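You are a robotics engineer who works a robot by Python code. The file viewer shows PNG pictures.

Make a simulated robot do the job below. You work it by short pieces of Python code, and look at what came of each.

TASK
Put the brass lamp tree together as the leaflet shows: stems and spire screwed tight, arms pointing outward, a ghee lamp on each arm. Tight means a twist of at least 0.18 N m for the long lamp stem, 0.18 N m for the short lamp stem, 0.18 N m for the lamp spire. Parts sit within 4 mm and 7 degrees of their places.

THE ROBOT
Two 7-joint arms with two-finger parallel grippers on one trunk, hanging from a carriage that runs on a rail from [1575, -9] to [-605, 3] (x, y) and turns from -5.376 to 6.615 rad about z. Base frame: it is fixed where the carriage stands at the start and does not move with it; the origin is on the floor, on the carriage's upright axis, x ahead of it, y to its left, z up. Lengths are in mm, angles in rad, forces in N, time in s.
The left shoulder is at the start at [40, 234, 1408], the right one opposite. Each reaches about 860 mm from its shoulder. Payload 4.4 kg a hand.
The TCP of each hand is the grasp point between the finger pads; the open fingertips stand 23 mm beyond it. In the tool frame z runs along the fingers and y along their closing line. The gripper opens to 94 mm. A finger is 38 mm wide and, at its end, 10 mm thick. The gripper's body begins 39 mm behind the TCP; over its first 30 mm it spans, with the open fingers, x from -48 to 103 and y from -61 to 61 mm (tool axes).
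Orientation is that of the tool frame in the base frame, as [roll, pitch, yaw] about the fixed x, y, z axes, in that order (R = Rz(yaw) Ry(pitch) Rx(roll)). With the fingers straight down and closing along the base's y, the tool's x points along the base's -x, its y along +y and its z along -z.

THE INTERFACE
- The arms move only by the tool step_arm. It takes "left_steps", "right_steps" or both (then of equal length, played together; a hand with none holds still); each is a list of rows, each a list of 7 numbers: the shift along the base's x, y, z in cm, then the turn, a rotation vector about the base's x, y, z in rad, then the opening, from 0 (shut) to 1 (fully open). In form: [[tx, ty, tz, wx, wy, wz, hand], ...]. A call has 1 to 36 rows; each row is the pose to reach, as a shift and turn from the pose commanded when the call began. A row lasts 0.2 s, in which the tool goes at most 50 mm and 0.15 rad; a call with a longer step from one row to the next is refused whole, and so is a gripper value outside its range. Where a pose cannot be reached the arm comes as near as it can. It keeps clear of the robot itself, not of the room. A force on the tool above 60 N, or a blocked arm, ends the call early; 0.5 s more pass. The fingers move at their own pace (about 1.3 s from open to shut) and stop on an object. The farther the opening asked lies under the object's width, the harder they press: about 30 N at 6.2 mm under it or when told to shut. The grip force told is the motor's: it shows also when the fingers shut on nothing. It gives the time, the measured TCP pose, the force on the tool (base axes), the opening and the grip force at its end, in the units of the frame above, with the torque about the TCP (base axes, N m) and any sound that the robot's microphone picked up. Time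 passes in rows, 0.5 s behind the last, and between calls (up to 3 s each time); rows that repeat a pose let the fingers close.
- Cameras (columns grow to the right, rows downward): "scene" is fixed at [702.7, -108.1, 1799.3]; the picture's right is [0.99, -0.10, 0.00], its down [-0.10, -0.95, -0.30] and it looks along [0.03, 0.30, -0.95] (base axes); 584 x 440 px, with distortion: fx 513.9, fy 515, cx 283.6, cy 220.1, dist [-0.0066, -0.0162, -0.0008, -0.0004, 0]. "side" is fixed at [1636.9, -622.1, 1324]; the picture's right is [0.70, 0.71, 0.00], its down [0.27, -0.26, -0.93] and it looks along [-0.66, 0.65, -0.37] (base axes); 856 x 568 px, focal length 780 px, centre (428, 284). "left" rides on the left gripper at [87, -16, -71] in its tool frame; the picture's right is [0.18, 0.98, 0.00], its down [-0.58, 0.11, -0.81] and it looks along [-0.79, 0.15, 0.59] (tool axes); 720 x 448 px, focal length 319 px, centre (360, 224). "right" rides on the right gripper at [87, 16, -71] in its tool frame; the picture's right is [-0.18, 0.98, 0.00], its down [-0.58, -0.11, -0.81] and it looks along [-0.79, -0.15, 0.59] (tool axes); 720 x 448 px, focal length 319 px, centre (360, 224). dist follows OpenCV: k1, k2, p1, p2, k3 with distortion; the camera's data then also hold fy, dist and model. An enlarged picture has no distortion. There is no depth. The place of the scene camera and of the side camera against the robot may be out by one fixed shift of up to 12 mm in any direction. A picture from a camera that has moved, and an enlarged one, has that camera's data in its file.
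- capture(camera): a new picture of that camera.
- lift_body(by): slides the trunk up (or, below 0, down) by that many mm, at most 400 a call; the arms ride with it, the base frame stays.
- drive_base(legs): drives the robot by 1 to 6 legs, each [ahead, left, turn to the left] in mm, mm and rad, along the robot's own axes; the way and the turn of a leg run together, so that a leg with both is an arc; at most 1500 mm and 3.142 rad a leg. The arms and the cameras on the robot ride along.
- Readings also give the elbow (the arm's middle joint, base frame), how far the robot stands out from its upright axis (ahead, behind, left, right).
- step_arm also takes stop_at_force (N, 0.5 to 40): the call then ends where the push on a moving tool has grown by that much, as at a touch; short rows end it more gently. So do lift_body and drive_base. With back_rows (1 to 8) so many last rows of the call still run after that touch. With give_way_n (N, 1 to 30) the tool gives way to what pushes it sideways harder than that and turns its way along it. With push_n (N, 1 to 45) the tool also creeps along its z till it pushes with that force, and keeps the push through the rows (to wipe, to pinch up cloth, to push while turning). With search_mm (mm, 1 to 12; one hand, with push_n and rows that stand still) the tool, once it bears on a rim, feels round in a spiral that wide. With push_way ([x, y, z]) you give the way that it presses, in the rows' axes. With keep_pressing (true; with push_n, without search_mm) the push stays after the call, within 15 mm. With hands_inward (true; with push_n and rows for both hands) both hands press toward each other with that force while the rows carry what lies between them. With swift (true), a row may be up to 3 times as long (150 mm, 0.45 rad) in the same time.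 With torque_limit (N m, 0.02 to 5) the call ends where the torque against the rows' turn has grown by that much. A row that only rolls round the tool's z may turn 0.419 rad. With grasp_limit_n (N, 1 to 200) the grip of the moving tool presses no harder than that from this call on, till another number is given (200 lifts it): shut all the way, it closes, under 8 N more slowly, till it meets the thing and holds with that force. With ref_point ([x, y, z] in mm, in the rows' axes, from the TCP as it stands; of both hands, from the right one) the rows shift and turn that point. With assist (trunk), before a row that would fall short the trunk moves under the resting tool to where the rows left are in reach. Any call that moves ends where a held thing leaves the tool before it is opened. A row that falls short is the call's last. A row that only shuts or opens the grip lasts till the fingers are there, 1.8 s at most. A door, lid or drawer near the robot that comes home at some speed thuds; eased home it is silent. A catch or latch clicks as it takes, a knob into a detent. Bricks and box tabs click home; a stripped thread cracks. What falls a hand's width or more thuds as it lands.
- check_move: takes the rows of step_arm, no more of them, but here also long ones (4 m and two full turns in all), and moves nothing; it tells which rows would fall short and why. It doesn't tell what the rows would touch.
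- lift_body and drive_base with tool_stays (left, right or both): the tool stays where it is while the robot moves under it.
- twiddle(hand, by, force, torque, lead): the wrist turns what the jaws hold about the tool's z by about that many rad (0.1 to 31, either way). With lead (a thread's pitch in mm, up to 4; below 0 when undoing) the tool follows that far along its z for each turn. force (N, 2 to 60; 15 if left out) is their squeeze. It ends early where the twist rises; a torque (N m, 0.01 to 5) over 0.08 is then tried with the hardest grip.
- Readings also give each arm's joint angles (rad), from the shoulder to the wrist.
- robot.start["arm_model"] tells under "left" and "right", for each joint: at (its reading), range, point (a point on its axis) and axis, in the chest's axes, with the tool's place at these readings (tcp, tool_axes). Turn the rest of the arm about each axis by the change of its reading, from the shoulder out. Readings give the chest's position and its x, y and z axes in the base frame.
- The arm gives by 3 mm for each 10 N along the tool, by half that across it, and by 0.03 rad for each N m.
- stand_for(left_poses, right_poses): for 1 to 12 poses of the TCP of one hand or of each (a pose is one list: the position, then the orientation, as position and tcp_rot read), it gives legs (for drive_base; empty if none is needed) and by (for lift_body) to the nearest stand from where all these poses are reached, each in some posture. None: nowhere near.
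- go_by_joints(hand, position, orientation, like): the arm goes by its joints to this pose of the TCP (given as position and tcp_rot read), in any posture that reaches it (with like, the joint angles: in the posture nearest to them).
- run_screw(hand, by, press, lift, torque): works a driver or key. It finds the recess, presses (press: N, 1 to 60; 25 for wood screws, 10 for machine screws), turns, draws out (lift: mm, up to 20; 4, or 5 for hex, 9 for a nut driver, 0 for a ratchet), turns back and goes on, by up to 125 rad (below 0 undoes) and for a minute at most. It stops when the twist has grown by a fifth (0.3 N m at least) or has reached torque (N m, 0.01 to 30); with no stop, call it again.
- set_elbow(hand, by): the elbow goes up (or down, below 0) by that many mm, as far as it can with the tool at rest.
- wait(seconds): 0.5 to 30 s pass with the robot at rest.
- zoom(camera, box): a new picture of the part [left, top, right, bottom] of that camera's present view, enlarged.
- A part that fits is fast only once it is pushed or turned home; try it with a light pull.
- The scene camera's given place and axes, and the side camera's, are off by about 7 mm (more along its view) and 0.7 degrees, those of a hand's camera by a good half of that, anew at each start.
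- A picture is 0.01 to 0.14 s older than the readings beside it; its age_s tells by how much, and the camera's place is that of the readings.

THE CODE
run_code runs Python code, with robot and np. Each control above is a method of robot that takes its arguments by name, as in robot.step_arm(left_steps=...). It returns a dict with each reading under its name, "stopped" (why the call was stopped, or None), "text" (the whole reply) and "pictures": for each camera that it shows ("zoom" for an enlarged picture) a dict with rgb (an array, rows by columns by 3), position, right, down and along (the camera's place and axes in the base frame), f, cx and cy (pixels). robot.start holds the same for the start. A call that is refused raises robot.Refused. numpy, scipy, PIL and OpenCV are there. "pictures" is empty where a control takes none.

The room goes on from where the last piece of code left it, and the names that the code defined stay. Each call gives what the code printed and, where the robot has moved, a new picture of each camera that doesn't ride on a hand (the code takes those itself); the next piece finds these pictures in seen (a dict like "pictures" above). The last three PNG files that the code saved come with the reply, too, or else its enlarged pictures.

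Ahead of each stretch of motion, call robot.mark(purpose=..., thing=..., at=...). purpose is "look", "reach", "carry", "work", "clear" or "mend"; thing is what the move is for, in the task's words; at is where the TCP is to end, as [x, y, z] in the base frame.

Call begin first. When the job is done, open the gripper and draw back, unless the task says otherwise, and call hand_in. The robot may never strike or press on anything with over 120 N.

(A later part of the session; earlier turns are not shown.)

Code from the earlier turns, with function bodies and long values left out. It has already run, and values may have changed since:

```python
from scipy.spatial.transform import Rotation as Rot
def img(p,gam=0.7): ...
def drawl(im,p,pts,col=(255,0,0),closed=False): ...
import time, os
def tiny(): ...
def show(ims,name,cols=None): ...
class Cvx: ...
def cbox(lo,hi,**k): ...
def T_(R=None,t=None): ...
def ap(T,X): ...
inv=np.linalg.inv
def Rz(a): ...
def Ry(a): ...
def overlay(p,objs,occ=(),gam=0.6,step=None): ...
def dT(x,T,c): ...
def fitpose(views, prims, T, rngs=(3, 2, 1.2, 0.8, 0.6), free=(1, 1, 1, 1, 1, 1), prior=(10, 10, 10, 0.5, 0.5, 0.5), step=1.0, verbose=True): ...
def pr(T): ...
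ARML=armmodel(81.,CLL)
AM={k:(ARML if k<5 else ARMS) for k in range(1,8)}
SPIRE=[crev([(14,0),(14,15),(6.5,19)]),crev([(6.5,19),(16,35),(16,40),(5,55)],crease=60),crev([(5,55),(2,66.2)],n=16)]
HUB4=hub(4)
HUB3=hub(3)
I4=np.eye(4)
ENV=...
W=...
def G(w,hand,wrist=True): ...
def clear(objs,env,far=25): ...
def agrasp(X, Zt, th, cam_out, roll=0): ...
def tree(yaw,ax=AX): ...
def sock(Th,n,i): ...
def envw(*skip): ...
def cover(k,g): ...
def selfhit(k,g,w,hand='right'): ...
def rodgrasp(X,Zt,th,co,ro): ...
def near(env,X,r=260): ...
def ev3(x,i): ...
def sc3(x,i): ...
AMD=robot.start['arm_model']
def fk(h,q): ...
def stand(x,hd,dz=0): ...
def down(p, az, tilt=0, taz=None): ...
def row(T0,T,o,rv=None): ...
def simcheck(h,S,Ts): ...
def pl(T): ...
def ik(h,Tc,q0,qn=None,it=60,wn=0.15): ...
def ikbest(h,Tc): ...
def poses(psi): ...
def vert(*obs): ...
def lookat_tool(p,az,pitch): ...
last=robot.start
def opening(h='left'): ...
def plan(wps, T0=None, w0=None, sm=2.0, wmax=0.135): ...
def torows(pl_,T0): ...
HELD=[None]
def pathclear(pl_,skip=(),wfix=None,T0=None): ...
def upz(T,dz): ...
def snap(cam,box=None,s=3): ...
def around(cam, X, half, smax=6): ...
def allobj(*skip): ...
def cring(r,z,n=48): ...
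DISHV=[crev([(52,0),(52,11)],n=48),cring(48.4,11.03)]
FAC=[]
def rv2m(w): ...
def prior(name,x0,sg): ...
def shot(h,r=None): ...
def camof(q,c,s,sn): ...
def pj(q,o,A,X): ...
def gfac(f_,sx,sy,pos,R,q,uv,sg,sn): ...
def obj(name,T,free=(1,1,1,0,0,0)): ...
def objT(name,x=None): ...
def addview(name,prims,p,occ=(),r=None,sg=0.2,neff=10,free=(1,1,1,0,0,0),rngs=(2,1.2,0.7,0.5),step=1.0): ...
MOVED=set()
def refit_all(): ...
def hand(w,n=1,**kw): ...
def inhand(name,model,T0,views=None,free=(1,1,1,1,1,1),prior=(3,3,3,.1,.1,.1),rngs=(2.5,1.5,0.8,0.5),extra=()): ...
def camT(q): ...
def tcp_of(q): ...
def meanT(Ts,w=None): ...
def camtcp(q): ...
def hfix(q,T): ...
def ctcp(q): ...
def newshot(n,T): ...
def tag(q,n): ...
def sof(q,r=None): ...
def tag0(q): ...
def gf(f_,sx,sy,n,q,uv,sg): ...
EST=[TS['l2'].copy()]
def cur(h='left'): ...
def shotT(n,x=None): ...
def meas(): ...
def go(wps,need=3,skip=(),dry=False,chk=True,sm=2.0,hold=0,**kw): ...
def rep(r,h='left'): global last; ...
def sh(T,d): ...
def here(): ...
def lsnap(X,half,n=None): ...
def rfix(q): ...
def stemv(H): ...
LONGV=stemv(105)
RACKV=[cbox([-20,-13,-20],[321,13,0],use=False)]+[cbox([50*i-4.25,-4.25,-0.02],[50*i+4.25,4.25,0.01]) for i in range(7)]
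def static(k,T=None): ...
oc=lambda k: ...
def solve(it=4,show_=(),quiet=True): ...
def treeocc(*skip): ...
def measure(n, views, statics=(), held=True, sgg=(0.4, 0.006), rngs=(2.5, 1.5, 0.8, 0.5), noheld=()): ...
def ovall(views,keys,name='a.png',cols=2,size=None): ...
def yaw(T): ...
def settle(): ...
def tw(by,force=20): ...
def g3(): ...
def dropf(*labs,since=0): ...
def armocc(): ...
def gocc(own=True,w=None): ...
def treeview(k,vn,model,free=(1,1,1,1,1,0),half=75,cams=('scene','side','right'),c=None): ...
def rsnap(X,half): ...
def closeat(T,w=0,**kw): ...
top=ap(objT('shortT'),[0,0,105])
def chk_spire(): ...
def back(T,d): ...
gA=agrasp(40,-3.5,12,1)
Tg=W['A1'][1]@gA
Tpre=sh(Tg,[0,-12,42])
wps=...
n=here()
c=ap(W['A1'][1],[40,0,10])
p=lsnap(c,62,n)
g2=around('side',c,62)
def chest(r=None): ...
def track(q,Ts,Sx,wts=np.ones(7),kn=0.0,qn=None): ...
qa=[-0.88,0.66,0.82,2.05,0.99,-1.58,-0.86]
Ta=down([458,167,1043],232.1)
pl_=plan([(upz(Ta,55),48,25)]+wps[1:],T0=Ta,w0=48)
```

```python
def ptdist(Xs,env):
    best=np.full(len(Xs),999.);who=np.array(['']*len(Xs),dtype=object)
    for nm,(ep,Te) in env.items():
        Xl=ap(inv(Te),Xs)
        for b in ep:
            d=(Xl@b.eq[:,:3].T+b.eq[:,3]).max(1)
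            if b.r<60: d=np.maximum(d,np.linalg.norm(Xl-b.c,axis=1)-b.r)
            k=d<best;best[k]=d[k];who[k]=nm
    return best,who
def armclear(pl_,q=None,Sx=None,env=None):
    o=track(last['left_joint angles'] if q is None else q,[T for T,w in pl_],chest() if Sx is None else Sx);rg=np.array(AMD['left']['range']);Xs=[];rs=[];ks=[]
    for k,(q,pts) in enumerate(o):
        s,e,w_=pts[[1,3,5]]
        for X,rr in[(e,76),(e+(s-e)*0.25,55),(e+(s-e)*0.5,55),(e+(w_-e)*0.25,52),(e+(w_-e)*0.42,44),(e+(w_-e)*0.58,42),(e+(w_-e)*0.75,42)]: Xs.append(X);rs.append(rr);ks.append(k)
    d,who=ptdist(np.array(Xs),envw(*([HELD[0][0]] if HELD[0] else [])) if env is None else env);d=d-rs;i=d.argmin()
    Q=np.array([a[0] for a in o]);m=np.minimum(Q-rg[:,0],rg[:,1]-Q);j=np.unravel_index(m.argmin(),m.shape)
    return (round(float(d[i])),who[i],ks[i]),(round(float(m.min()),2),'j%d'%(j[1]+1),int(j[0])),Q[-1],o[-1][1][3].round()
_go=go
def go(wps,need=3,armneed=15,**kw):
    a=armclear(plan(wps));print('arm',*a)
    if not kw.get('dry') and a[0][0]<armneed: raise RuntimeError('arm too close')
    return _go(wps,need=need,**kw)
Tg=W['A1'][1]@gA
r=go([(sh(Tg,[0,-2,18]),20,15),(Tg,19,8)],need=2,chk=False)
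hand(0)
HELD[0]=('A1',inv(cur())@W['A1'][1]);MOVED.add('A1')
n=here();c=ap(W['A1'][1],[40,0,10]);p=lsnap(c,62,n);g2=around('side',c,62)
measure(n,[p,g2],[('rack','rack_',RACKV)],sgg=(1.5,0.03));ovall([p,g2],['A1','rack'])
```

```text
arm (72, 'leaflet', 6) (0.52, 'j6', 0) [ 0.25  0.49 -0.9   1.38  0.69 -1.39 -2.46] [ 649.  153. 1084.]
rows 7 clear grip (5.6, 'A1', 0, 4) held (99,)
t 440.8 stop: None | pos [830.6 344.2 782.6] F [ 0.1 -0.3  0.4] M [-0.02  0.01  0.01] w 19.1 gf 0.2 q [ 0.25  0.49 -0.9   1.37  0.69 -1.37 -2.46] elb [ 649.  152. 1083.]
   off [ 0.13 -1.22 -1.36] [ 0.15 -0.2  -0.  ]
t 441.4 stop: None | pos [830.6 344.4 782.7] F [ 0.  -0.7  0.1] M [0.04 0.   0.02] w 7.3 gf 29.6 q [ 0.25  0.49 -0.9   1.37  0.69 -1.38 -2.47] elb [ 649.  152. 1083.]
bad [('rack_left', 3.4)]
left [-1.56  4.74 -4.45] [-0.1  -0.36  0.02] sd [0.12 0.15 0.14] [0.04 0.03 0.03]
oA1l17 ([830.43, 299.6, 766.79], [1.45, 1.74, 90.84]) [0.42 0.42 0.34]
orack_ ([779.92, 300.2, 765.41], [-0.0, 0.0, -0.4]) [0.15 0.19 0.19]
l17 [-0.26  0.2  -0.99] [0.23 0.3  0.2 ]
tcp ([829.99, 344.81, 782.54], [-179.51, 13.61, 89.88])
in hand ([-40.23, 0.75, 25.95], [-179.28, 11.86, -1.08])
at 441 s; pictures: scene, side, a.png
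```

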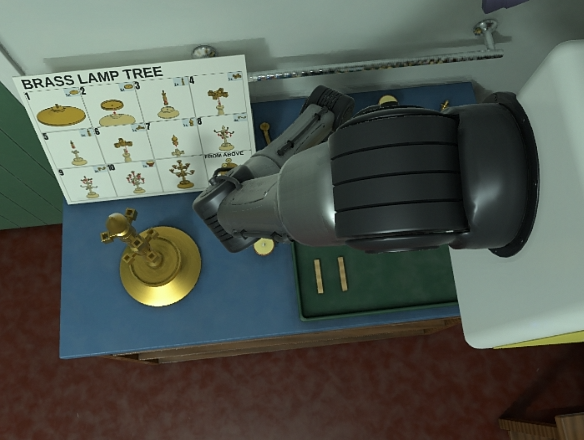

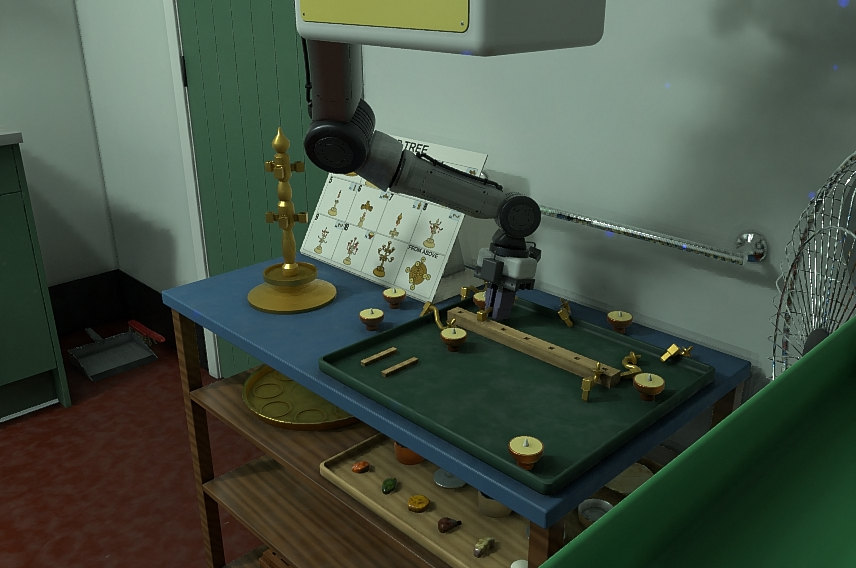

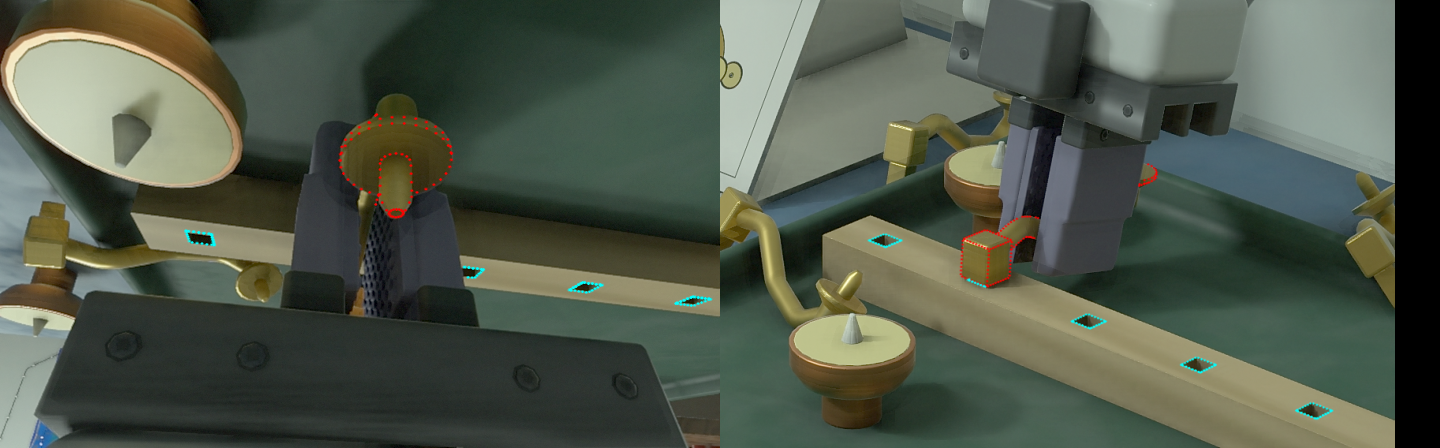

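```python
def plane_prior(n,hn,pts,sg=0.12):
    FAC.append(([n,'o'+hn],lambda s,x:ap(inv(shotT(n,s))@objT(hn,x),np.array(pts,float))[:,1]/sg,None,'plane'))
RODP=[[25,0,12.8],[58,0,2.2]]
def regrip_fix(n,nm,pts):
    plane_prior(n,nm+n,pts);solve(3);EST[0]=shotT(n);T=objT(nm+n);HELD[0]=(nm,inv(cur())@T);W[nm]=(W[nm][0],T);print('in hand',pr(HELD[0][1]),'world',pr(T))
regrip_fix(n,'A1',RODP)
def level(T): return T_(Rz(np.radians(yaw(T))),T[:3,3])
S1=sock(level(W['hub4'][1]),4,1);print(pr(S1))
def armtool(S,dz=0,out=0): return upz(S@T_(None,[out,0,0]),dz)@inv(HELD[0][1])
robot.mark(purpose='carry',thing='long lamp arm',at=list(armtool(S1)[:3,3]))
r=go([(sh(cur(),[0,0.3,23]),0,6)],need=None,chk=False,sm=1,stop_at_force=8)
assert not r['stopped']
wps=[(sh(cur(),[-15,-25,45]),0,30),(sh(armtool(S1,30,45),[170,5,0]),0,45),(sh(armtool(S1,36,35),[45,12,0]),0,40),(armtool(S1,36,2),0,20),(armtool(S1,21),0,7)]
r=go(wps,need=3);settle()
n=here();c=S1[:3,3];p=lsnap([c,ap(S1,[80,0,40])],45,n);g2=around('side',c+[0,0,20],65);g4=rsnap(c+[0,0,20],65)
ovall([p,g2,g4],['A1','hub4','hub3'],cols=2)
```

```text
bad []
left [-1.56  4.73 -4.46] [-0.1  -0.36  0.02] sd [0.12 0.15 0.14] [0.04 0.03 0.03]
in hand ([-39.89, 0.36, 26.19], [179.5, 12.14, -0.42]) world ([830.1, 299.95, 766.47], [0.08, 1.47, 90.19])
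([437.05, 189.41, 909.36], [0.0, 0.0, 133.1])
arm (72, 'leaflet', 0) (0.54, 'j7', 0) [ 0.25  0.52 -0.89  1.46  0.7  -1.44 -2.43] [ 638.  152. 1089.]
rows 5 clear grip (99,) held (99,)
t 443.0 stop: None | pos [827.7 346.6 805.8] F [-0.3  0.4 -0.7] M [ 0.04  0.   -0.02] w 7.3 gf 29.6 q [ 0.25  0.53 -0.9   1.46  0.7  -1.43 -2.43] elb [ 638.  152. 1091.]
   off [-1.59  0.99  0.35] [ 0.08 -0.15 -0.01]
arm (51, 'spire', 3) (0.39, 'j7', 14) [-0.7   1.54 -0.3   1.51  1.81 -0.76 -2.6 ] [ 425.   70. 1377.]
rows 18 clear grip (5.7, 'leaflet', 10, 4) held (3.9, 'hub4', 1, 17)
t 446.9 stop: None | pos [408.8 221.6 947.7] F [-1.  -0.1 -1.1] M [ 0.03  0.01 -0.01] w 7.3 gf 30.1 q [-0.77  1.53 -0.21  1.51  1.8  -0.77 -2.6 ] elb [ 424.   67. 1376.]
   off [ 1.84 -0.41  0.54] [-0.15 -0.15  0.2 ]
t 447.9 stop: None | pos [408.6 221.9 948. ] F [ 0.1  0.2 -0.1] M [-0.01 -0.02  0.02] w 7.3 gf 29.8 q [-0.77  1.53 -0.21  1.51  1.8  -0.77 -2.6 ] elb [ 424.   67. 1376.]
at 448 s; pictures: scene, side, a.png
```

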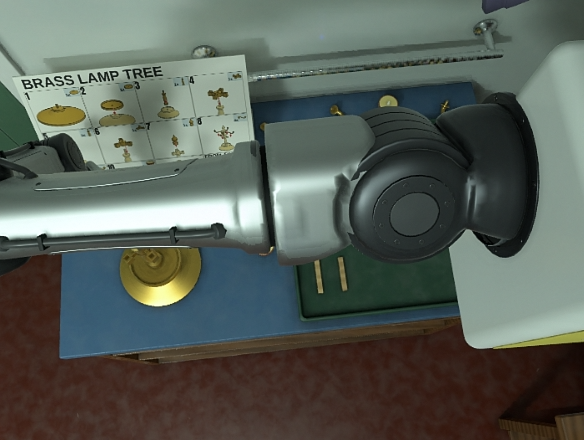

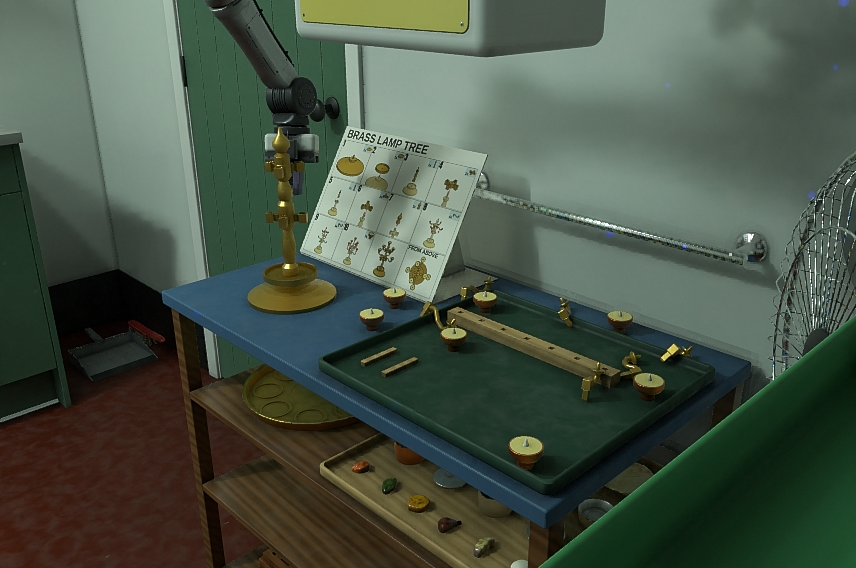

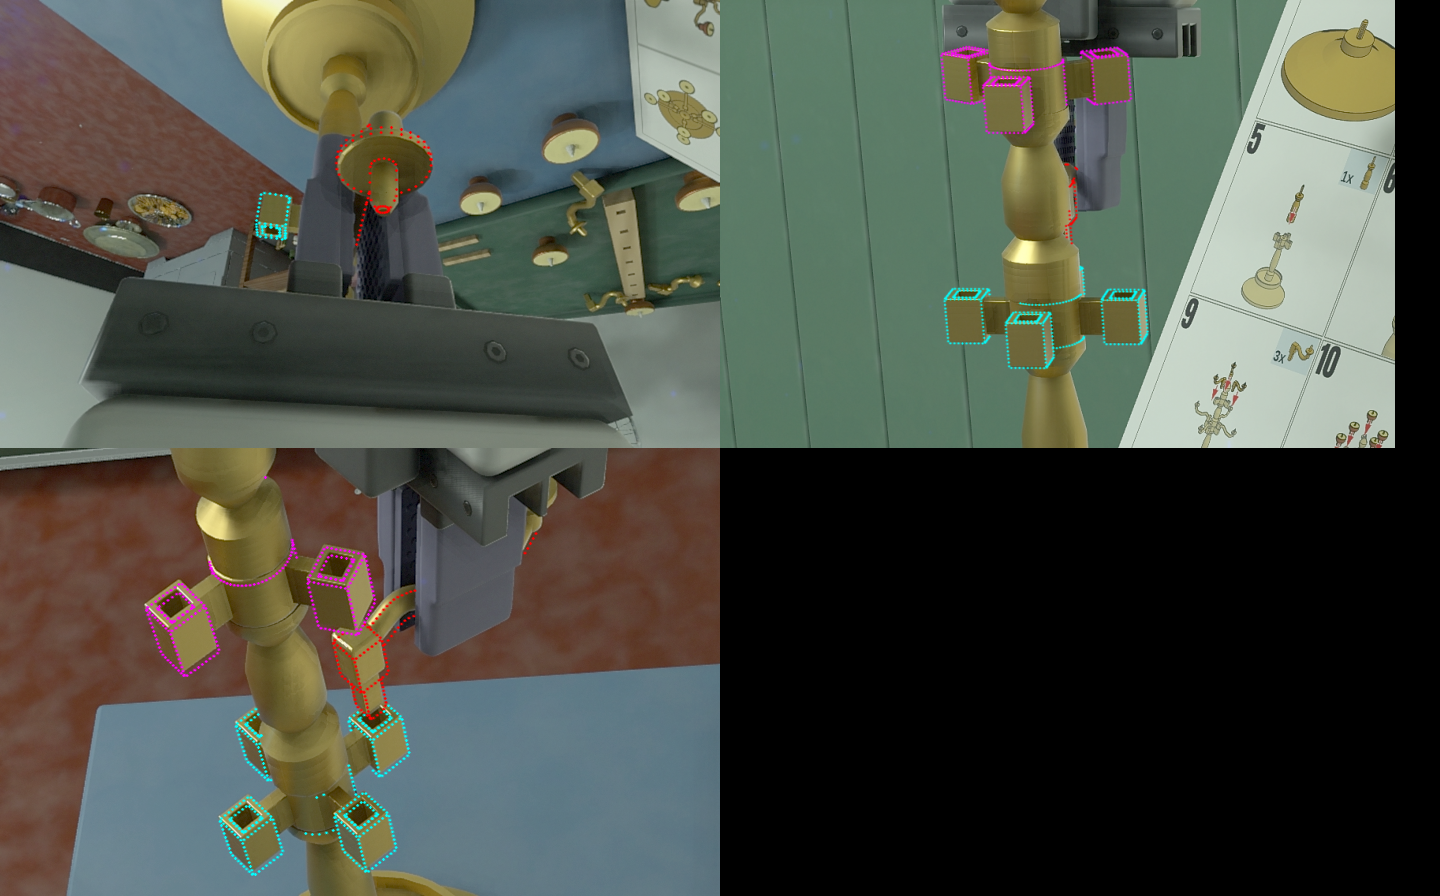

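```python
def measure_arm(n,views,statics,pts=RODP,sgg=(0.7,0.02)):
    nm=HELD[0][0];measure(n,views,statics,sgg=sgg)
    if pts: regrip_fix(n,nm,pts)
    for k,vn,m in statics:
        if k in W: W[k]=(W[k][0],objT(vn))
def pegrel(S):
    D=inv(S)@W[HELD[0][0]][1];print('peg tip in socket frame',ap(D,[0,0,-17]),'angles',pr(D)[1])
measure_arm(n,[p,g2,g4],[('hub4','hub4V',HUB4),('long','longT',LONGV),('dish','dishT',DISHV)])
S1=sock(level(W['hub4'][1]),4,1);pegrel(S1)
g5=rsnap(c+[0,0,15],25);p5=lsnap(ap(W['A1'][1],[81,0,20]),22,n);ovall([g5,p5],['A1','hub4'],cols=2)
```

```text
no view dish side
bad [('A1l18right', 3.8), ('hub4Vleft', 3.8), ('hub4Vside', 3.3), ('hub4Vright', 3.5), ('longTside', 3.4), ('dishTleft', 3.3)]
left [-1.53  4.73 -4.42] [-0.09 -0.34  0.02] sd [0.12 0.15 0.13] [0.03 0.03 0.03]
oA1l18 ([437.34, 188.84, 931.44], [0.09, -0.04, 133.35]) [0.27 0.2  0.28]
ohub4V ([458.29, 166.87, 891.36], [0.23, -0.12, 43.07]) [0.16 0.17 0.19]
olongT ([457.82, 166.57, 786.47], [0.03, 0.08, 0.0]) [0.17 0.18 0.18]
odishT ([457.24, 166.13, 782.4], [-0.0, -0.0, -0.0]) [0.15 0.17 0.2 ]
l18 [-0.46 -0.94  0.11] [0.22 0.23 0.23]
tcp ([407.32, 220.92, 948.2], [-179.53, 12.3, 132.89])
in hand ([-39.36, 0.37, 25.73], [179.51, 12.34, -0.58])
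bad []
left [-1.51  4.73 -4.42] [-0.09 -0.33  0.02] sd [0.11 0.15 0.13] [0.03 0.03 0.03]
in hand ([-39.37, 0.38, 25.79], [179.13, 12.35, -0.42]) world ([437.35, 188.85, 931.4], [-0.32, -0.06, 133.19])
peg tip in socket frame [-0.63  0.2   5.04] angles [-0.32, -0.06, 0.12]
at 448 s; pictures: a.png
```

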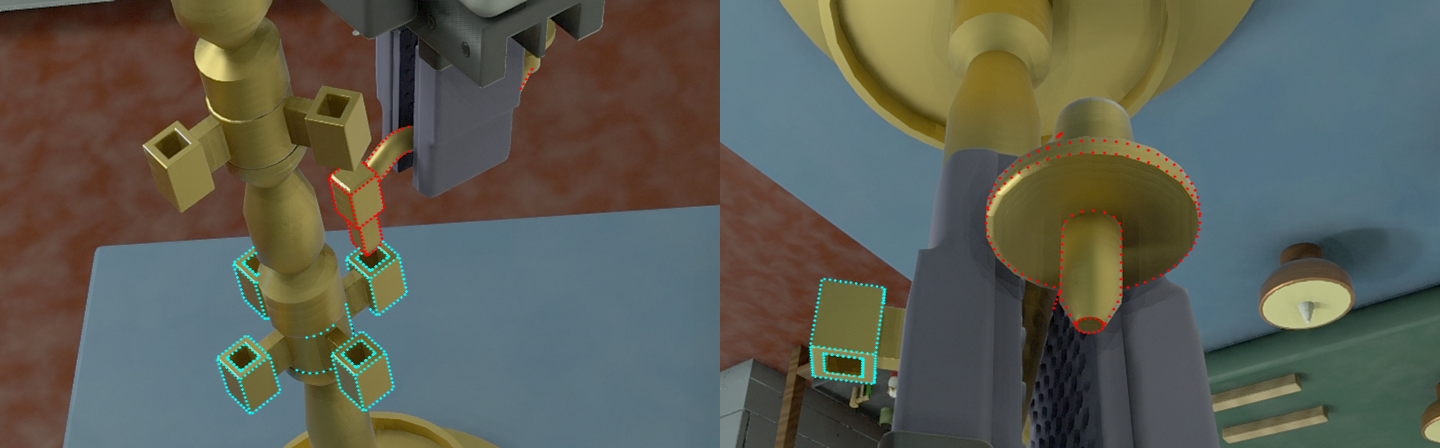

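```python
def insert(S,f=8,extra=2.0):
    h=(inv(S)@W[HELD[0][0]][1])[2,3]
    r=go([(armtool(S,18.5),0,2),(armtool(S,12),0,1.8),(armtool(S,3),0,3),(armtool(S,-extra),0,1.3)],need=None,chk=False,sm=1,stop_at_force=f)
    pegrel(S);return r
r=insert(S1)
g5=rsnap(S1[:3,3]+[0,0,5],25);ovall([g5],['A1','hub4'],cols=1)
```

```text
arm (56, 'spire', 14) (0.39, 'j1', 0) [-0.59  1.38 -0.25  1.44  1.63 -0.9  -2.59] [ 434.   40. 1330.]
rows 14 clear grip (99,) held (99,)
t 451.5 stop: stopped in row 14 (left hand): the force on the tool changed by as much as was asked; the commanded pose now lies on the row's line, as far along as the tool got | pos [406.6 222.9 925.7] F [-0.5 -0.3 -0.5] M [ 0.   -0.05  0.01] w 7.3 gf 30.4 q [-0.59  1.39 -0.25  1.44  1.64 -0.91 -2.59] elb [ 432.   41. 1330.]
   >> stopped in row 14 (left hand): the force on the tool changed by as much as was asked; the commanded pose now lies on the row's line, as far along as the tool got
   off [-0.26  0.76  2.36] [-0.3  -0.22 -0.29]
   estimate reset
peg tip in socket frame [  0.52  -0.08 -16.35] angles [0.04, 0.37, -0.29]
at 451 s; pictures: scene, side, a.png
```

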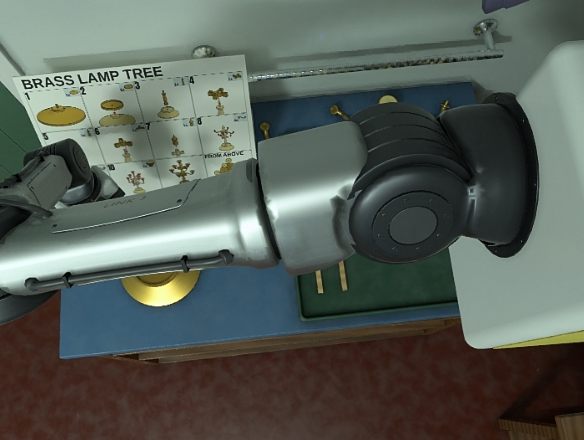

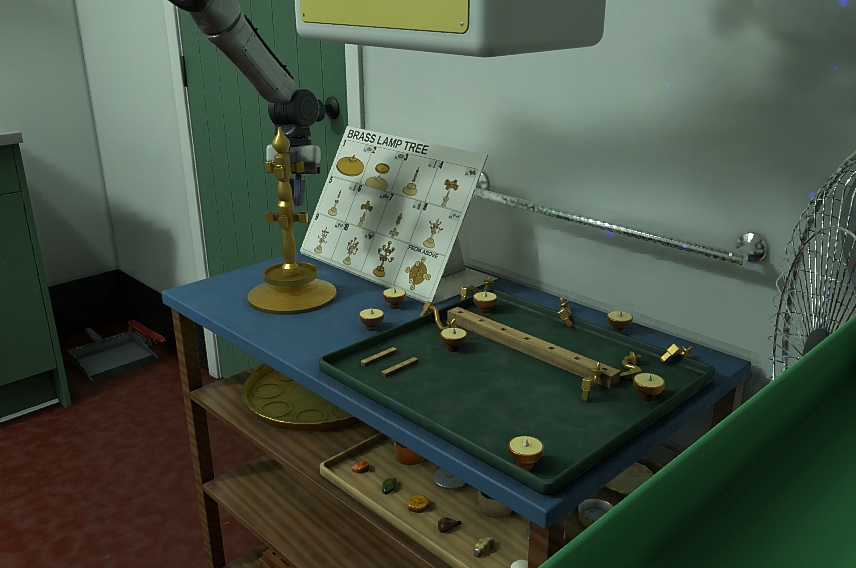

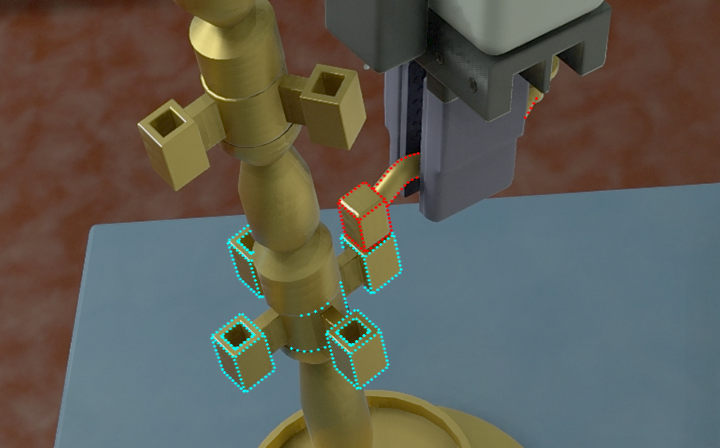

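```python
robot.mark(purpose='work',thing='long lamp arm',at=list(cur()[:3,3]))
T_seat=cur()
r=go([(upz(cur(),3),0,1)],need=None,chk=False,sm=1,hold=2,stop_at_force=3)
g5=rsnap(S1[:3,3]+[0,0,5],25);ovall([g5],['A1','hub4'],cols=1)
```

```text
arm (59, 'spire', 0) (0.41, 'j7', 0) [-0.61  1.4  -0.24  1.45  1.65 -0.9  -2.59] [ 432.   43. 1336.]
rows 6 clear grip (99,) held (99,)
t 452.8 stop: None | pos [406.3 222.9 928.6] F [ 1.3  0.2 -2. ] M [0.   0.01 0.09] w 7.3 gf 30.1 q [-0.62  1.41 -0.24  1.46  1.65 -0.88 -2.58] elb [ 434.   44. 1339.]
   off [ 0.14 -0.78 -0.58] [0.61 0.43 0.19]
at 453 s; pictures: scene, side, a.png
```

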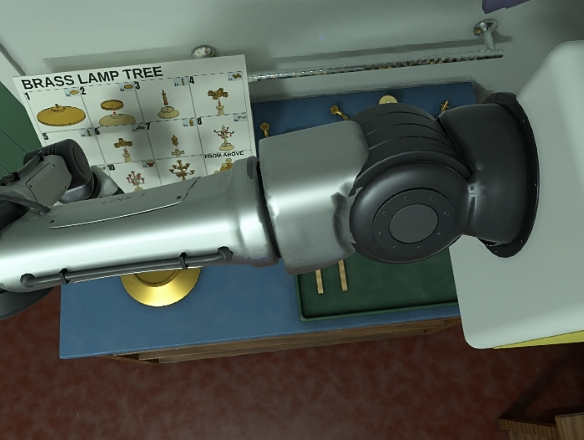

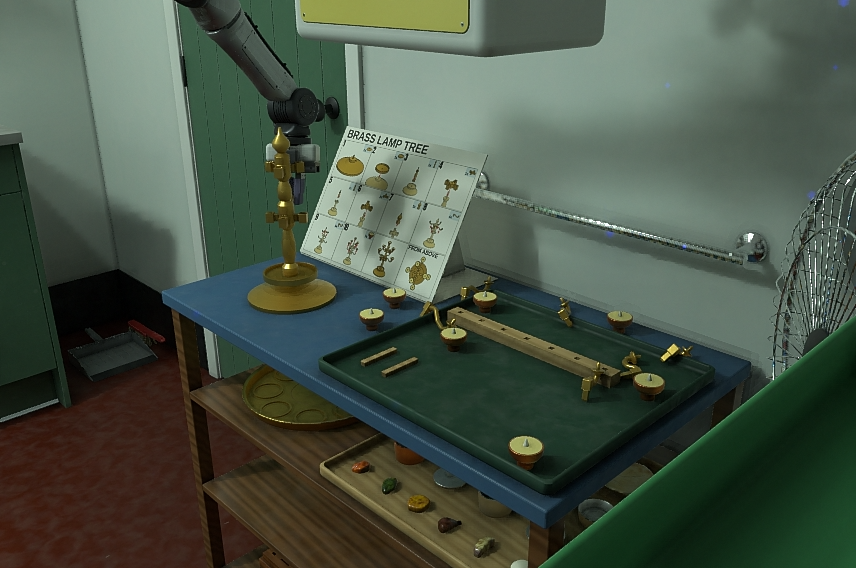

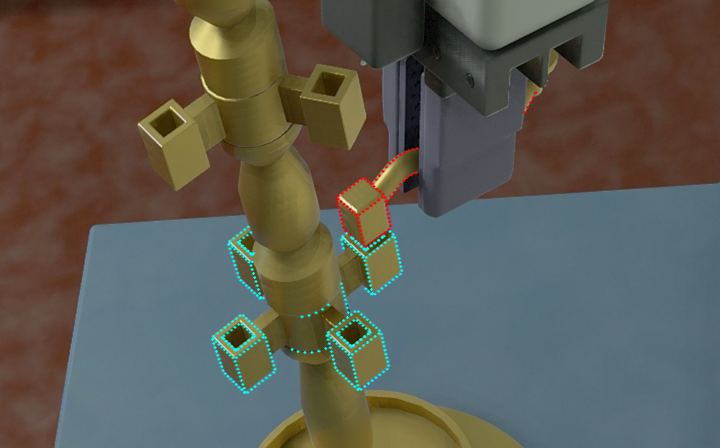

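```python
r=go([(upz(T_seat,-6.5),0,1)],need=None,chk=False,sm=1,hold=2,stop_at_force=16);pegrel(S1)
g5=rsnap(S1[:3,3]+[0,0,5],25);T=fitpose([(g5,gocc(False)+treeocc('A1'))],ARML,S1,prior=(1,1,1,.02,.02,.02));Th=fitpose([(g5,gocc(False)+treeocc('hub4'))],HUB4,W['hub4'][1],free=(1,1,1,0,0,0),prior=(1,1,1,.02,.02,.02))
print(pr(inv(sock(Th,4,1))@T));show([overlay(g5,[(ARML,T),(HUB4,Th)],gocc(False)+[W['short']]),g5],'a.png')
```

```text
arm (52, 'spire', 11) (0.4, 'j7', 11) [-0.55  1.35 -0.26  1.42  1.61 -0.93 -2.6 ] [ 436.   38. 1322.]
rows 13 clear grip (99,) held (99,)
t 455.6 stop: stopped in row 11 (left hand): the force on the tool changed by as much as was asked; the commanded pose now lies on the row's line, as far along as the tool got | pos [407.6 222.7 924.5] F [ 0.8 -1.7  1.7] M [0.06 0.03 0.02] w 7.3 gf 29.8 q [-0.59  1.38 -0.25  1.44  1.64 -0.92 -2.59] elb [ 433.   42. 1328.]
   >> stopped in row 11 (left hand): the force on the tool changed by as much as was asked; the commanded pose now lies on the row's line, as far along as the tool got
   off [ 0.09 -0.55  5.29] [-0.08 -0.19  0.19]
   estimate reset
peg tip in socket frame [ -0.05   0.04 -17.42] angles [-0.05, 0.55, -0.11]
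  fit n [164] med [0.17] sd [1.01 0.29 0.99] [0.93 0.97 0.51]
  fit n [587] med [0.15] sd [0.75 0.24 0.8 ] [0. 0. 0.]
([0.34, -0.72, 1.71], [0.37, 3.29, 0.02])
at 456 s; pictures: scene, side, a.png
```

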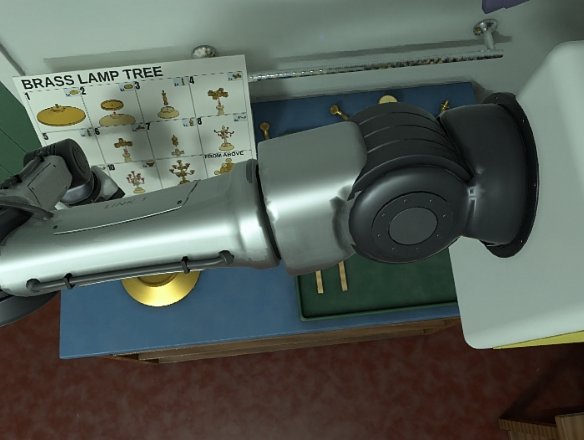

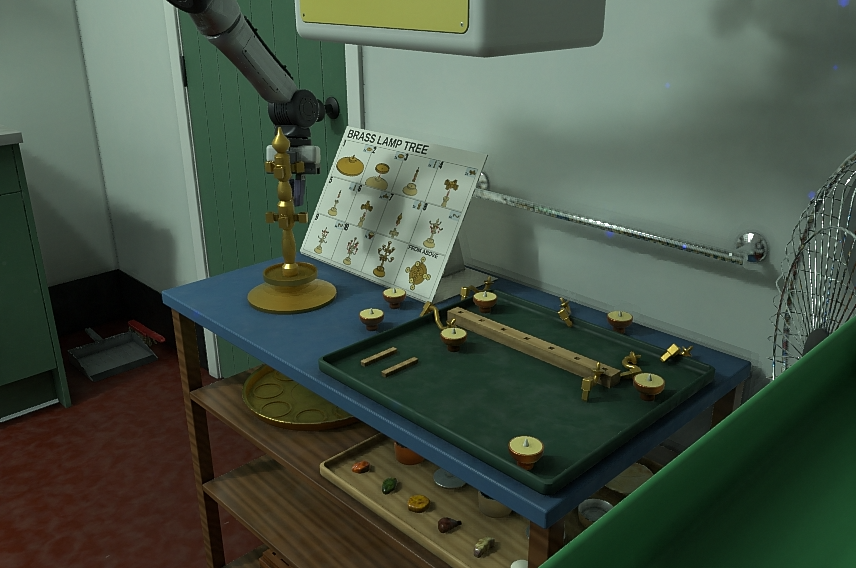

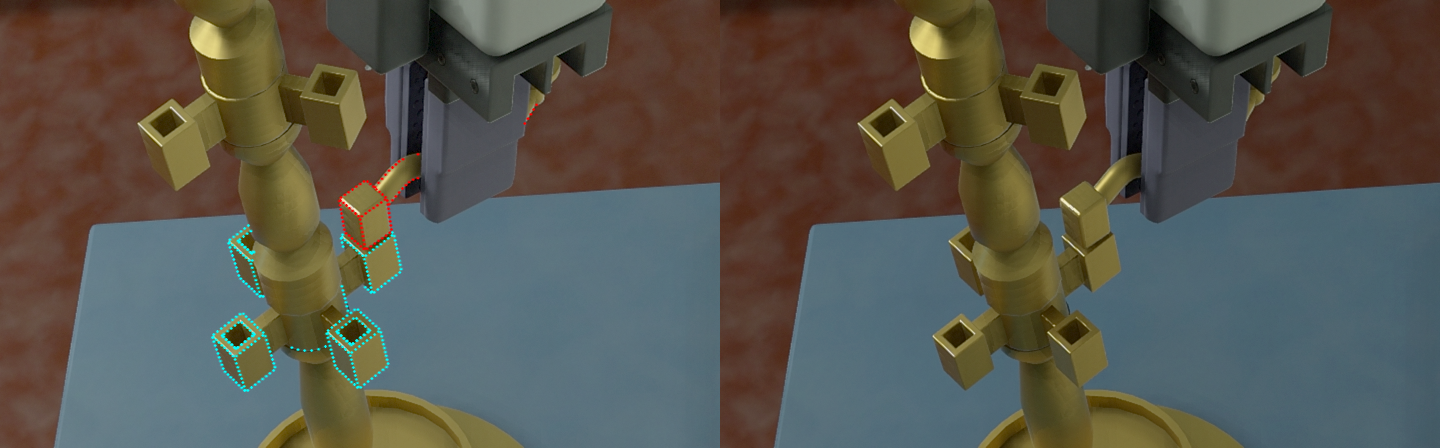

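```python
def ggrasp(X,Zt,th,co,ro,yw=0):
    g=agrasp(X,Zt,th,co,ro);return g@T_(Rz(np.radians(yw)))
def rackclear(g,w=13,dz=1):
    return clear([(G(w,'left'),upz(g,dz))],{'r':([cbox([-13,-150,-20],[13,150,0]),cbox([-300,-300,-40],[300,300,-20])],I4)},far=6)[0]
def search(k,lo,hi,co,w,kind,N=500,seed=0,top=4):
    env=near(envw('A%d'%k),W['A%d'%k][1][:3,3],200);rng=np.random.default_rng(seed);lo=np.array(lo,float);hi=np.array(hi,float);res=[]
    def ev(x):
        g=rodgrasp(x[0],x[1],x[2],co,x[3]) if kind=='rod' else agrasp(x[0],x[1],x[2],co,x[3]);T=W['A%d'%k][1]@g;cv=cover(k,g)
        cov=min(cv[0],34)*min(cv[1],8)/272 if kind=='rod' else min(cv[2],0.75)/0.75
        c=clear([(G(w,'left'),T),(G(w,'left'),back(T,25))],env,far=12)
        big=clear([(G(w,'left')[6:],T),(G(w,'left')[6:],back(T,25)),(G(w,'left')[6:],upz(T,15))],env,far=12)
        sh_=selfhit(k,g,8 if kind=='rod' else 12);rc=rackclear(g)
        blk=clear([(G(8,'left'),g)],{'b':(AM[k][:1],I4)},far=3)[0] if kind=='rod' else 3
        return 3*min(c[0],3)+0.5*min(big[0],10)+10*cov+2*min(sh_,2)+2*min(rc,2)+2*min(blk,2)-0.08*abs(x[3]),x,c,big,cv,sh_,rc
    for i in range(N):
        if i<N//3: x=lo+(hi-lo)*rng.random(4)
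        else:
            res.sort(key=lambda a:-a[0]);x=np.clip(res[rng.integers(4)][1]+(hi-lo)*rng.normal(size=4)*0.12*(1.1-i/N),lo,hi)
        res.append(ev(x))
    res.sort(key=lambda a:-a[0])
    for a in res[:top]: print(kind,co,round(a[0],1),*a[1:])
    return res[0][1]
t0=time.time()
x2r=search(2,(26,-10,-50,0),(52,8,-10,40),1,17,'rod',top=2)
x2b=search(2,(-14,-4,-60,-15),(14,14,-10,35),1,20,'block',top=2);print(time.time()-t0);tiny()
```

```text
rod 1 21.6 [ 38.05  -0.28 -15.92  16.49] (0.6, 'rim', 0) (-0.6, 'leaflet', 0) (32, 11.6, 0.0) 8 2.6
rod 1 21.2 [ 37.96  -0.12 -16.18  16.69] (0.6, 'rim', 0) (-0.8, 'leaflet', 0) (31, 11.8, 0.0) 8 2.5
block 1 24.4 [-14.    13.99 -22.19  19.79] (3.5, 'rim', 0) (10.0, 'leaflet', 0) (0, 0, 0.0) 8 6
block 1 24.4 [-13.32  14.   -22.52  19.87] (3.2, 'rim', 0) (10.0, 'leaflet', 0) (0, 0, 0.0) 8 6
20.605343341827393
at 456 s; pictures: t.png
```

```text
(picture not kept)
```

```python
def search(k,lo,hi,co,w,kind,N=600,seed=0,top=2,wc=10,x0=None):
    env=near(envw('A%d'%k),W['A%d'%k][1][:3,3],200);rng=np.random.default_rng(seed);lo=np.array(lo,float);hi=np.array(hi,float);res=[];Ta=W['A%d'%k][1]
    def ev(x):
        g0=rodgrasp(x[0],x[1],x[2],co,x[3]) if kind=='rod' else agrasp(x[0],x[1],x[2],co,x[3]);g=g0@T_(None,[0,x[4],0]);T=Ta@g;cv=cover(k,g0)
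        cov=min(cv[0],28)*min(cv[1],6)/168 if kind=='rod' else min(cv[2],0.7)/0.7
        c=clear([(G(w,'left')[:6],T),(G(w,'left')[:6],back(T,15))],env,far=6)
        big=clear([(G(w,'left')[6:],T),(G(w,'left')[6:],back(T,25)),(G(w,'left')[6:],upz(T,15))],env,far=12)
        sh_=selfhit(k,g,w);rc=rackclear(g0,8 if kind=='rod' else 13)
        blk=clear([(G(8,'left'),g0)],{'b':(AM[k][:1],I4)},far=3)[0] if kind=='rod' else 3
        return 2.5*min(c[0],3)+1.0*min(big[0],8)+wc*cov+2*min(sh_,2)+2*min(rc,2)+2*min(blk,2)-0.06*abs(x[3])-0.3*abs(x[4]),x,c,big,cv,sh_,rc
    for i in range(N):
        if i<N//3: x=lo+(hi-lo)*rng.random(5) if (x0 is None or i) else np.array(x0,float)
        else:
            res.sort(key=lambda a:-a[0]);x=np.clip(res[rng.integers(4)][1]+(hi-lo)*rng.normal(size=5)*0.12*(1.1-i/N),lo,hi)
        res.append(ev(x))
    res.sort(key=lambda a:-a[0])
    for a in res[:top]: print(kind,co,round(a[0],1),*a[1:])
    return res[0][1]
x2r=search(2,(24,-8,-60,10,-1.5),(54,8,-10,40,1.5),1,15,'rod',wc=15,top=1)
x2r2=search(2,(24,-8,-60,10,-1.5),(54,8,-10,40,1.5),1,15,'rod',wc=15,seed=3,top=1)
x2b=search(2,(-10,0,-60,-5,-1),(20,14,-10,35,1),1,18,'block',wc=25,top=1);tiny()
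```

```text
rod 1 30.7 [ 41.2    0.22 -15.41  10.32  -1.5 ] (2.9, 'rim', 0) (-2.5, 'leaflet', 0) (29, 10.6, 0.0) 8 6.0
rod 1 30.6 [ 39.96   0.37 -14.66  10.    -1.48] (2.9, 'rim', 0) (-2.6, 'leaflet', 0) (29, 10.6, 0.0) 8 5.2
block 1 44.7 [ 11.16  14.   -30.07  35.    -0.24] (3.0, 'rim', 0) (8.4, 'rail', 4) (0, 0, 0.7) 8 -0.8
at 456 s; pictures: t.png
```

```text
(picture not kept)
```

```python
env=envw('A2');Ta=W['A2'][1]
for th in(-18,-26,-34,-45):
  for ro in(16,24,32):
    best=None
    for X in(30,36,42,48):
      for Zt in(-2,1,4,7):
        g0=rodgrasp(X,Zt,th,1,ro);g=g0@T_(None,[0,-1.5,0]);T=Ta@g;cv=cover(2,g0)
        if cv[0]<18 or cv[1]<4: continue
        c={n_:clear([(G(15,'left'),T)],{n_:env[n_]},far=20)[0] for n_ in('rim','table','leaflet','rail','L4')};sh_=selfhit(2,g,15)
        m=min(c['rim'],c['table'],c['leaflet']/2,c['rail']/3,sh_)
        if best is None or m>best[0]: best=(round(m,1),X,Zt,c,cv[:2],sh_)
    print(th,ro,best)
tiny()
```

```text
-18 16 (-0.3, 36, 4, {'rim': 2.7, 'table': 8.2, 'leaflet': -0.7, 'rail': 10.7, 'L4': 16.2}, (25, 10.1), 8)
-18 24 (1.0, 30, 7, {'rim': 1.0, 'table': 11.2, 'leaflet': 3.4, 'rail': 15.7, 'L4': 10.6}, (24, 8.1), 8)
-18 32 (-0.5, 30, 7, {'rim': -0.5, 'table': 10.3, 'leaflet': 10.4, 'rail': 17.4, 'L4': 4.8}, (24, 8.1), 8)
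-26 16 (-0.8, 42, 7, {'rim': 2.7, 'table': 7.0, 'leaflet': -1.6, 'rail': 20, 'L4': 12.2}, (19, 9.8), 8)
-26 24 (0.6, 30, 7, {'rim': 1.0, 'table': 8.7, 'leaflet': 1.1, 'rail': 20, 'L4': 6.8}, (24, 9.5), 8)
-26 32 (-0.2, 30, 7, {'rim': -0.2, 'table': 7.9, 'leaflet': 7.1, 'rail': 20, 'L4': 2.2}, (24, 9.5), 8)
-34 16 (-1.1, 30, 1, {'rim': 0.2, 'table': 1.8, 'leaflet': -2.3, 'rail': 20, 'L4': 7.7}, (30, 13.7), 8)
-34 24 (0.1, 42, 7, {'rim': 0.3, 'table': 3.3, 'leaflet': 0.2, 'rail': 16.2, 'L4': 5.2}, (23, 11.9), 8)
-34 32 (-0.0, 30, 4, {'rim': -0.0, 'table': 3.1, 'leaflet': 1.9, 'rail': 20, 'L4': 1.7}, (27, 12.4), 8)
-45 16 (-1.2, 30, 4, {'rim': -0.0, 'table': 1.4, 'leaflet': -2.5, 'rail': 20, 'L4': 4.4}, (26, 13.3), 8)
-45 24 (-0.8, 30, 7, {'rim': 0.7, 'table': 3.2, 'leaflet': -1.7, 'rail': 20, 'L4': 2.8}, (24, 12.0), 8)
-45 32 (-0.0, 30, 7, {'rim': -0.0, 'table': 2.6, 'leaflet': 1.3, 'rail': 20, 'L4': 0.8}, (24, 12.0), 8)
at 456 s; pictures: t.png
```

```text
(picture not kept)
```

```python
q1=rsnap([684,390,850],90);q2=around('side',[684,390,850],110)
def edge_x(q):
    # leaflet's right edge: compare model lines at x=681..686
    im=img(q)
    for x,c_ in((680,(255,0,0)),(685,(0,0,255))): drawl(im,rfix(q) if 'shot' in q else q,[[x,323,743.5],[x,472.6,1005.5]],c_)
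    return im
show([edge_x(q1),edge_x(q2)],'a.png')
def maximin(k,f,x0,sg,N=24,it=22,seed=0):
    rng=np.random.default_rng(seed);m=np.array(x0,float);sg=np.array(sg,float);best=f(m)+(m,)
    for i in range(it):
        xs=m+sg*rng.normal(size=(N,len(m)));rs=[f(x)+(x,) for x in xs]+[best];rs.sort(key=lambda a:-a[0]);best=rs[0];el=np.array([a[-1] for a in rs[:6]]);sg=0.75*sg+0.25*np.sqrt(((el-m)**2).mean(0));m=el.mean(0)
    return best
env2={n_:env[n_] for n_ in('rim','table','L4','rail','leaflet')}
def g2f(x): return rodgrasp(x[0],x[1],x[2],1,x[3])@T_(Rz(np.radians(x[5])),[0,x[4],0])
def f2(x,w=14):
    g=g2f(x);T=Ta@g;cv=cover(2,rodgrasp(x[0],x[1],x[2],1,x[3]));O_=[(G(w,'left'),T),(G(w,'left'),back(T,14))]
    c={n_:clear(O_,{n_:env2[n_]},far=12)[0] for n_ in env2};a=clear([(G(w,'left')[:6],g)],{'a':(ARML,I4)},far=4)[0];b=clear([(G(8,'left')[:6],g)],{'a':(ARML[:1],I4)},far=4)[0]
    t=[c['rim'],c['table'],c['L4'],c['leaflet']/2,c['rail']/3,a+0.7,b,(cv[1]-2)*0.8,(cv[0]-14)*0.4]
    return (min(t)+0.02*np.minimum(t,3).sum(),c,a,b,cv)
b2=maximin(2,f2,[33,6,-18,24,-1,0],[3,1.5,3,3,0.7,2]);print(b2)
```

```text
(np.float64(2.692), {'rim': 2.3, 'table': 11.3, 'L4': 12, 'rail': 9.5, 'leaflet': 4.6}, 1.5, 3.3, (21, 7.8, 0.0), array([ 32.78,   7.65, -16.86,  23.05,  -1.58,  -4.05]))
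at 456 s; pictures: a.png
```

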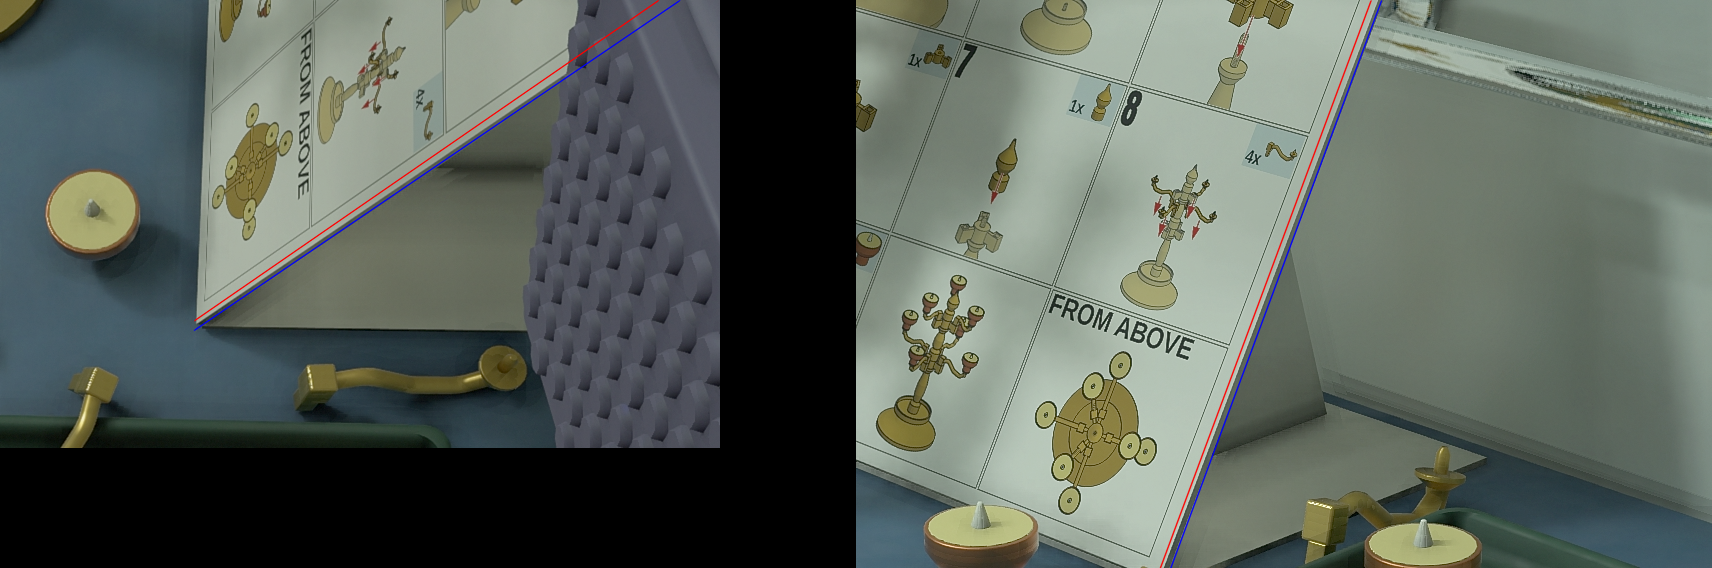

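```python
ENV['leaflet']=([Cvx([[x,y+d,z] for x in(257,683.5) for y,z in((321,740),(472.6,1005.5)) for d in(0,6)])]+ENV['leaflet'][0][1:],I4)
x2=b2[-1].copy();x2[2]=-18.5;print(f2(x2));gA2=g2f(x2);Tg=W['A2'][1]@gA2;print(pr(Tg),Tg[:3,2],yaw(Tg))
robot.mark(purpose='clear',thing='long lamp arm',at=list(cur()[:3,3]+[-10,10,35]))
hand(22);HELD[0]=None;W['A1']=(ARML,S1@T_(Ry(0.03),[0,0,0.5]))
T0=cur()
wps=[(T0@T_(None,[8,0,-36]),22,15),(sh(T0,[40,55,50]),22,35),(sh(T0,[150,45,35]),20,45),(meanT([sh(T0,[340,60,-40]),sh(Tg,[30,-120,120])]),16,45),(sh(Tg,[35,-65,50]),14,40),(sh(back(Tg,24),[0,-12,0]),14,25),(back(Tg,22),14,12)]
_=go(wps,dry=True);tiny()
```

```text
(np.float64(2.529), {'rim': 2.1, 'table': 10.9, 'L4': 12, 'rail': 12, 'leaflet': 4.1}, 1.5, 2.8, (21, 8.0, 0.0))
([720.55, 407.21, 779.03], [-159.95, -4.23, 88.76]) [-0.34  0.08 -0.94] 88.75610599894621
t 456.3 stop: None | pos [407.6 222.7 924.6] F [ 0.3  0.3 -0.3] M [-0.02  0.02 -0.02] w 22.0 gf 0.0 q [-0.59  1.38 -0.25  1.44  1.64 -0.91 -2.59] elb [ 434.   38. 1328.]
arm (59, 'spire', 13) (0.4, 'j7', 2) [ 0.29  0.6  -0.95  1.39  0.32 -1.33 -2.34] [ 614.  162. 1108.]
rows 21 clear grip (0.8, 'rail', 10, 18) held (99,)
at 456 s; pictures: scene, side, t.png
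```

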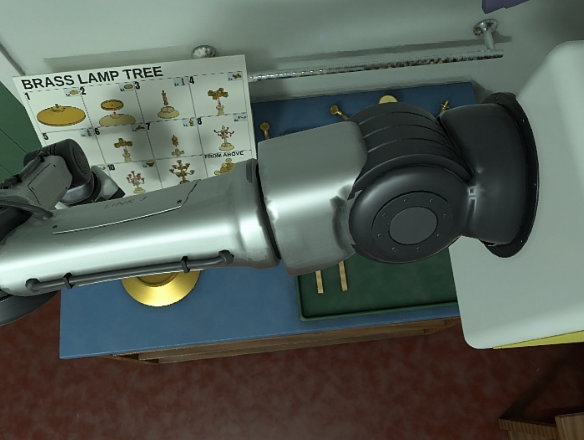

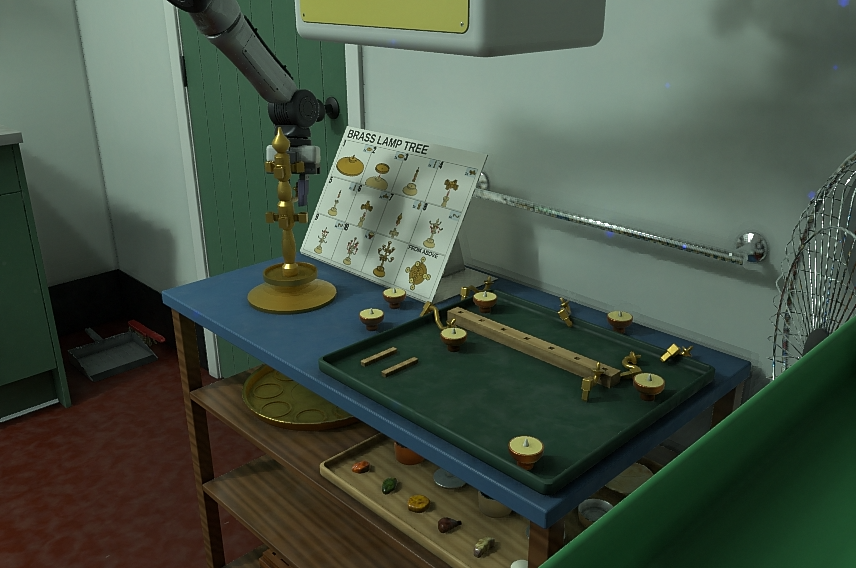

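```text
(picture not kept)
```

```python
def pathtable(wps,keys=None,far=40,T0=None,w0=None):
    pl_=plan(wps,T0=T0,w0=w0);env=envw(*([HELD[0][0]] if HELD[0] else []));out={}
    for k,(T,w) in enumerate(pl_):
        O_=[(G(opening() if HELD[0] else w,'left'),T)]+([(W[HELD[0][0]][0],T@HELD[0][1])] if HELD[0] else [])
        for n_ in env:
            c=clear(O_,{n_:env[n_]},far=far)
            if c[1] and (n_ not in out or c[0]<out[n_][0]): out[n_]=(c[0],c[2],k)
    print(len(pl_),{a:b for a,b in sorted(out.items(),key=lambda a:a[1][0]) if b[0]<25})
def lean(T,deg,az):
    return dT(np.r_[0,0,0,np.radians(deg)*np.array([-np.sin(np.radians(az)),np.cos(np.radians(az)),0])],T,T[:3,3])
wps=[(T0@T_(None,[8,0,-36]),22,15),(sh(T0,[40,50,55]),22,35),(sh(T0,[150,35,40]),20,45),(lean(sh(Tg,[10,-150,110]),12,90),16,45),(lean(sh(Tg,[18,-75,48]),18,90),14,35),(lean(sh(Tg,[10,-28,30]),9,90),14,20),(lean(back(Tg,20),2,90),14,10)]
pathtable(wps);tiny()
```

```text
24 {'A1': (2.6, 3, 2), 'A2': (3.1, 0, 23), 'rim': (8.1, 0, 23), 'leaflet': (12.5, 6, 23), 'rail': (12.6, 10, 19), 'hub4': (12.8, 0, 0), 'L4': (13.0, 0, 18), 'hub3': (15.8, 8, 0), 'short': (23.8, 8, 0), 'tray': (24.2, 0, 23), 'wall': (24.5, 10, 23)}
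at 456 s; pictures: t.png
```

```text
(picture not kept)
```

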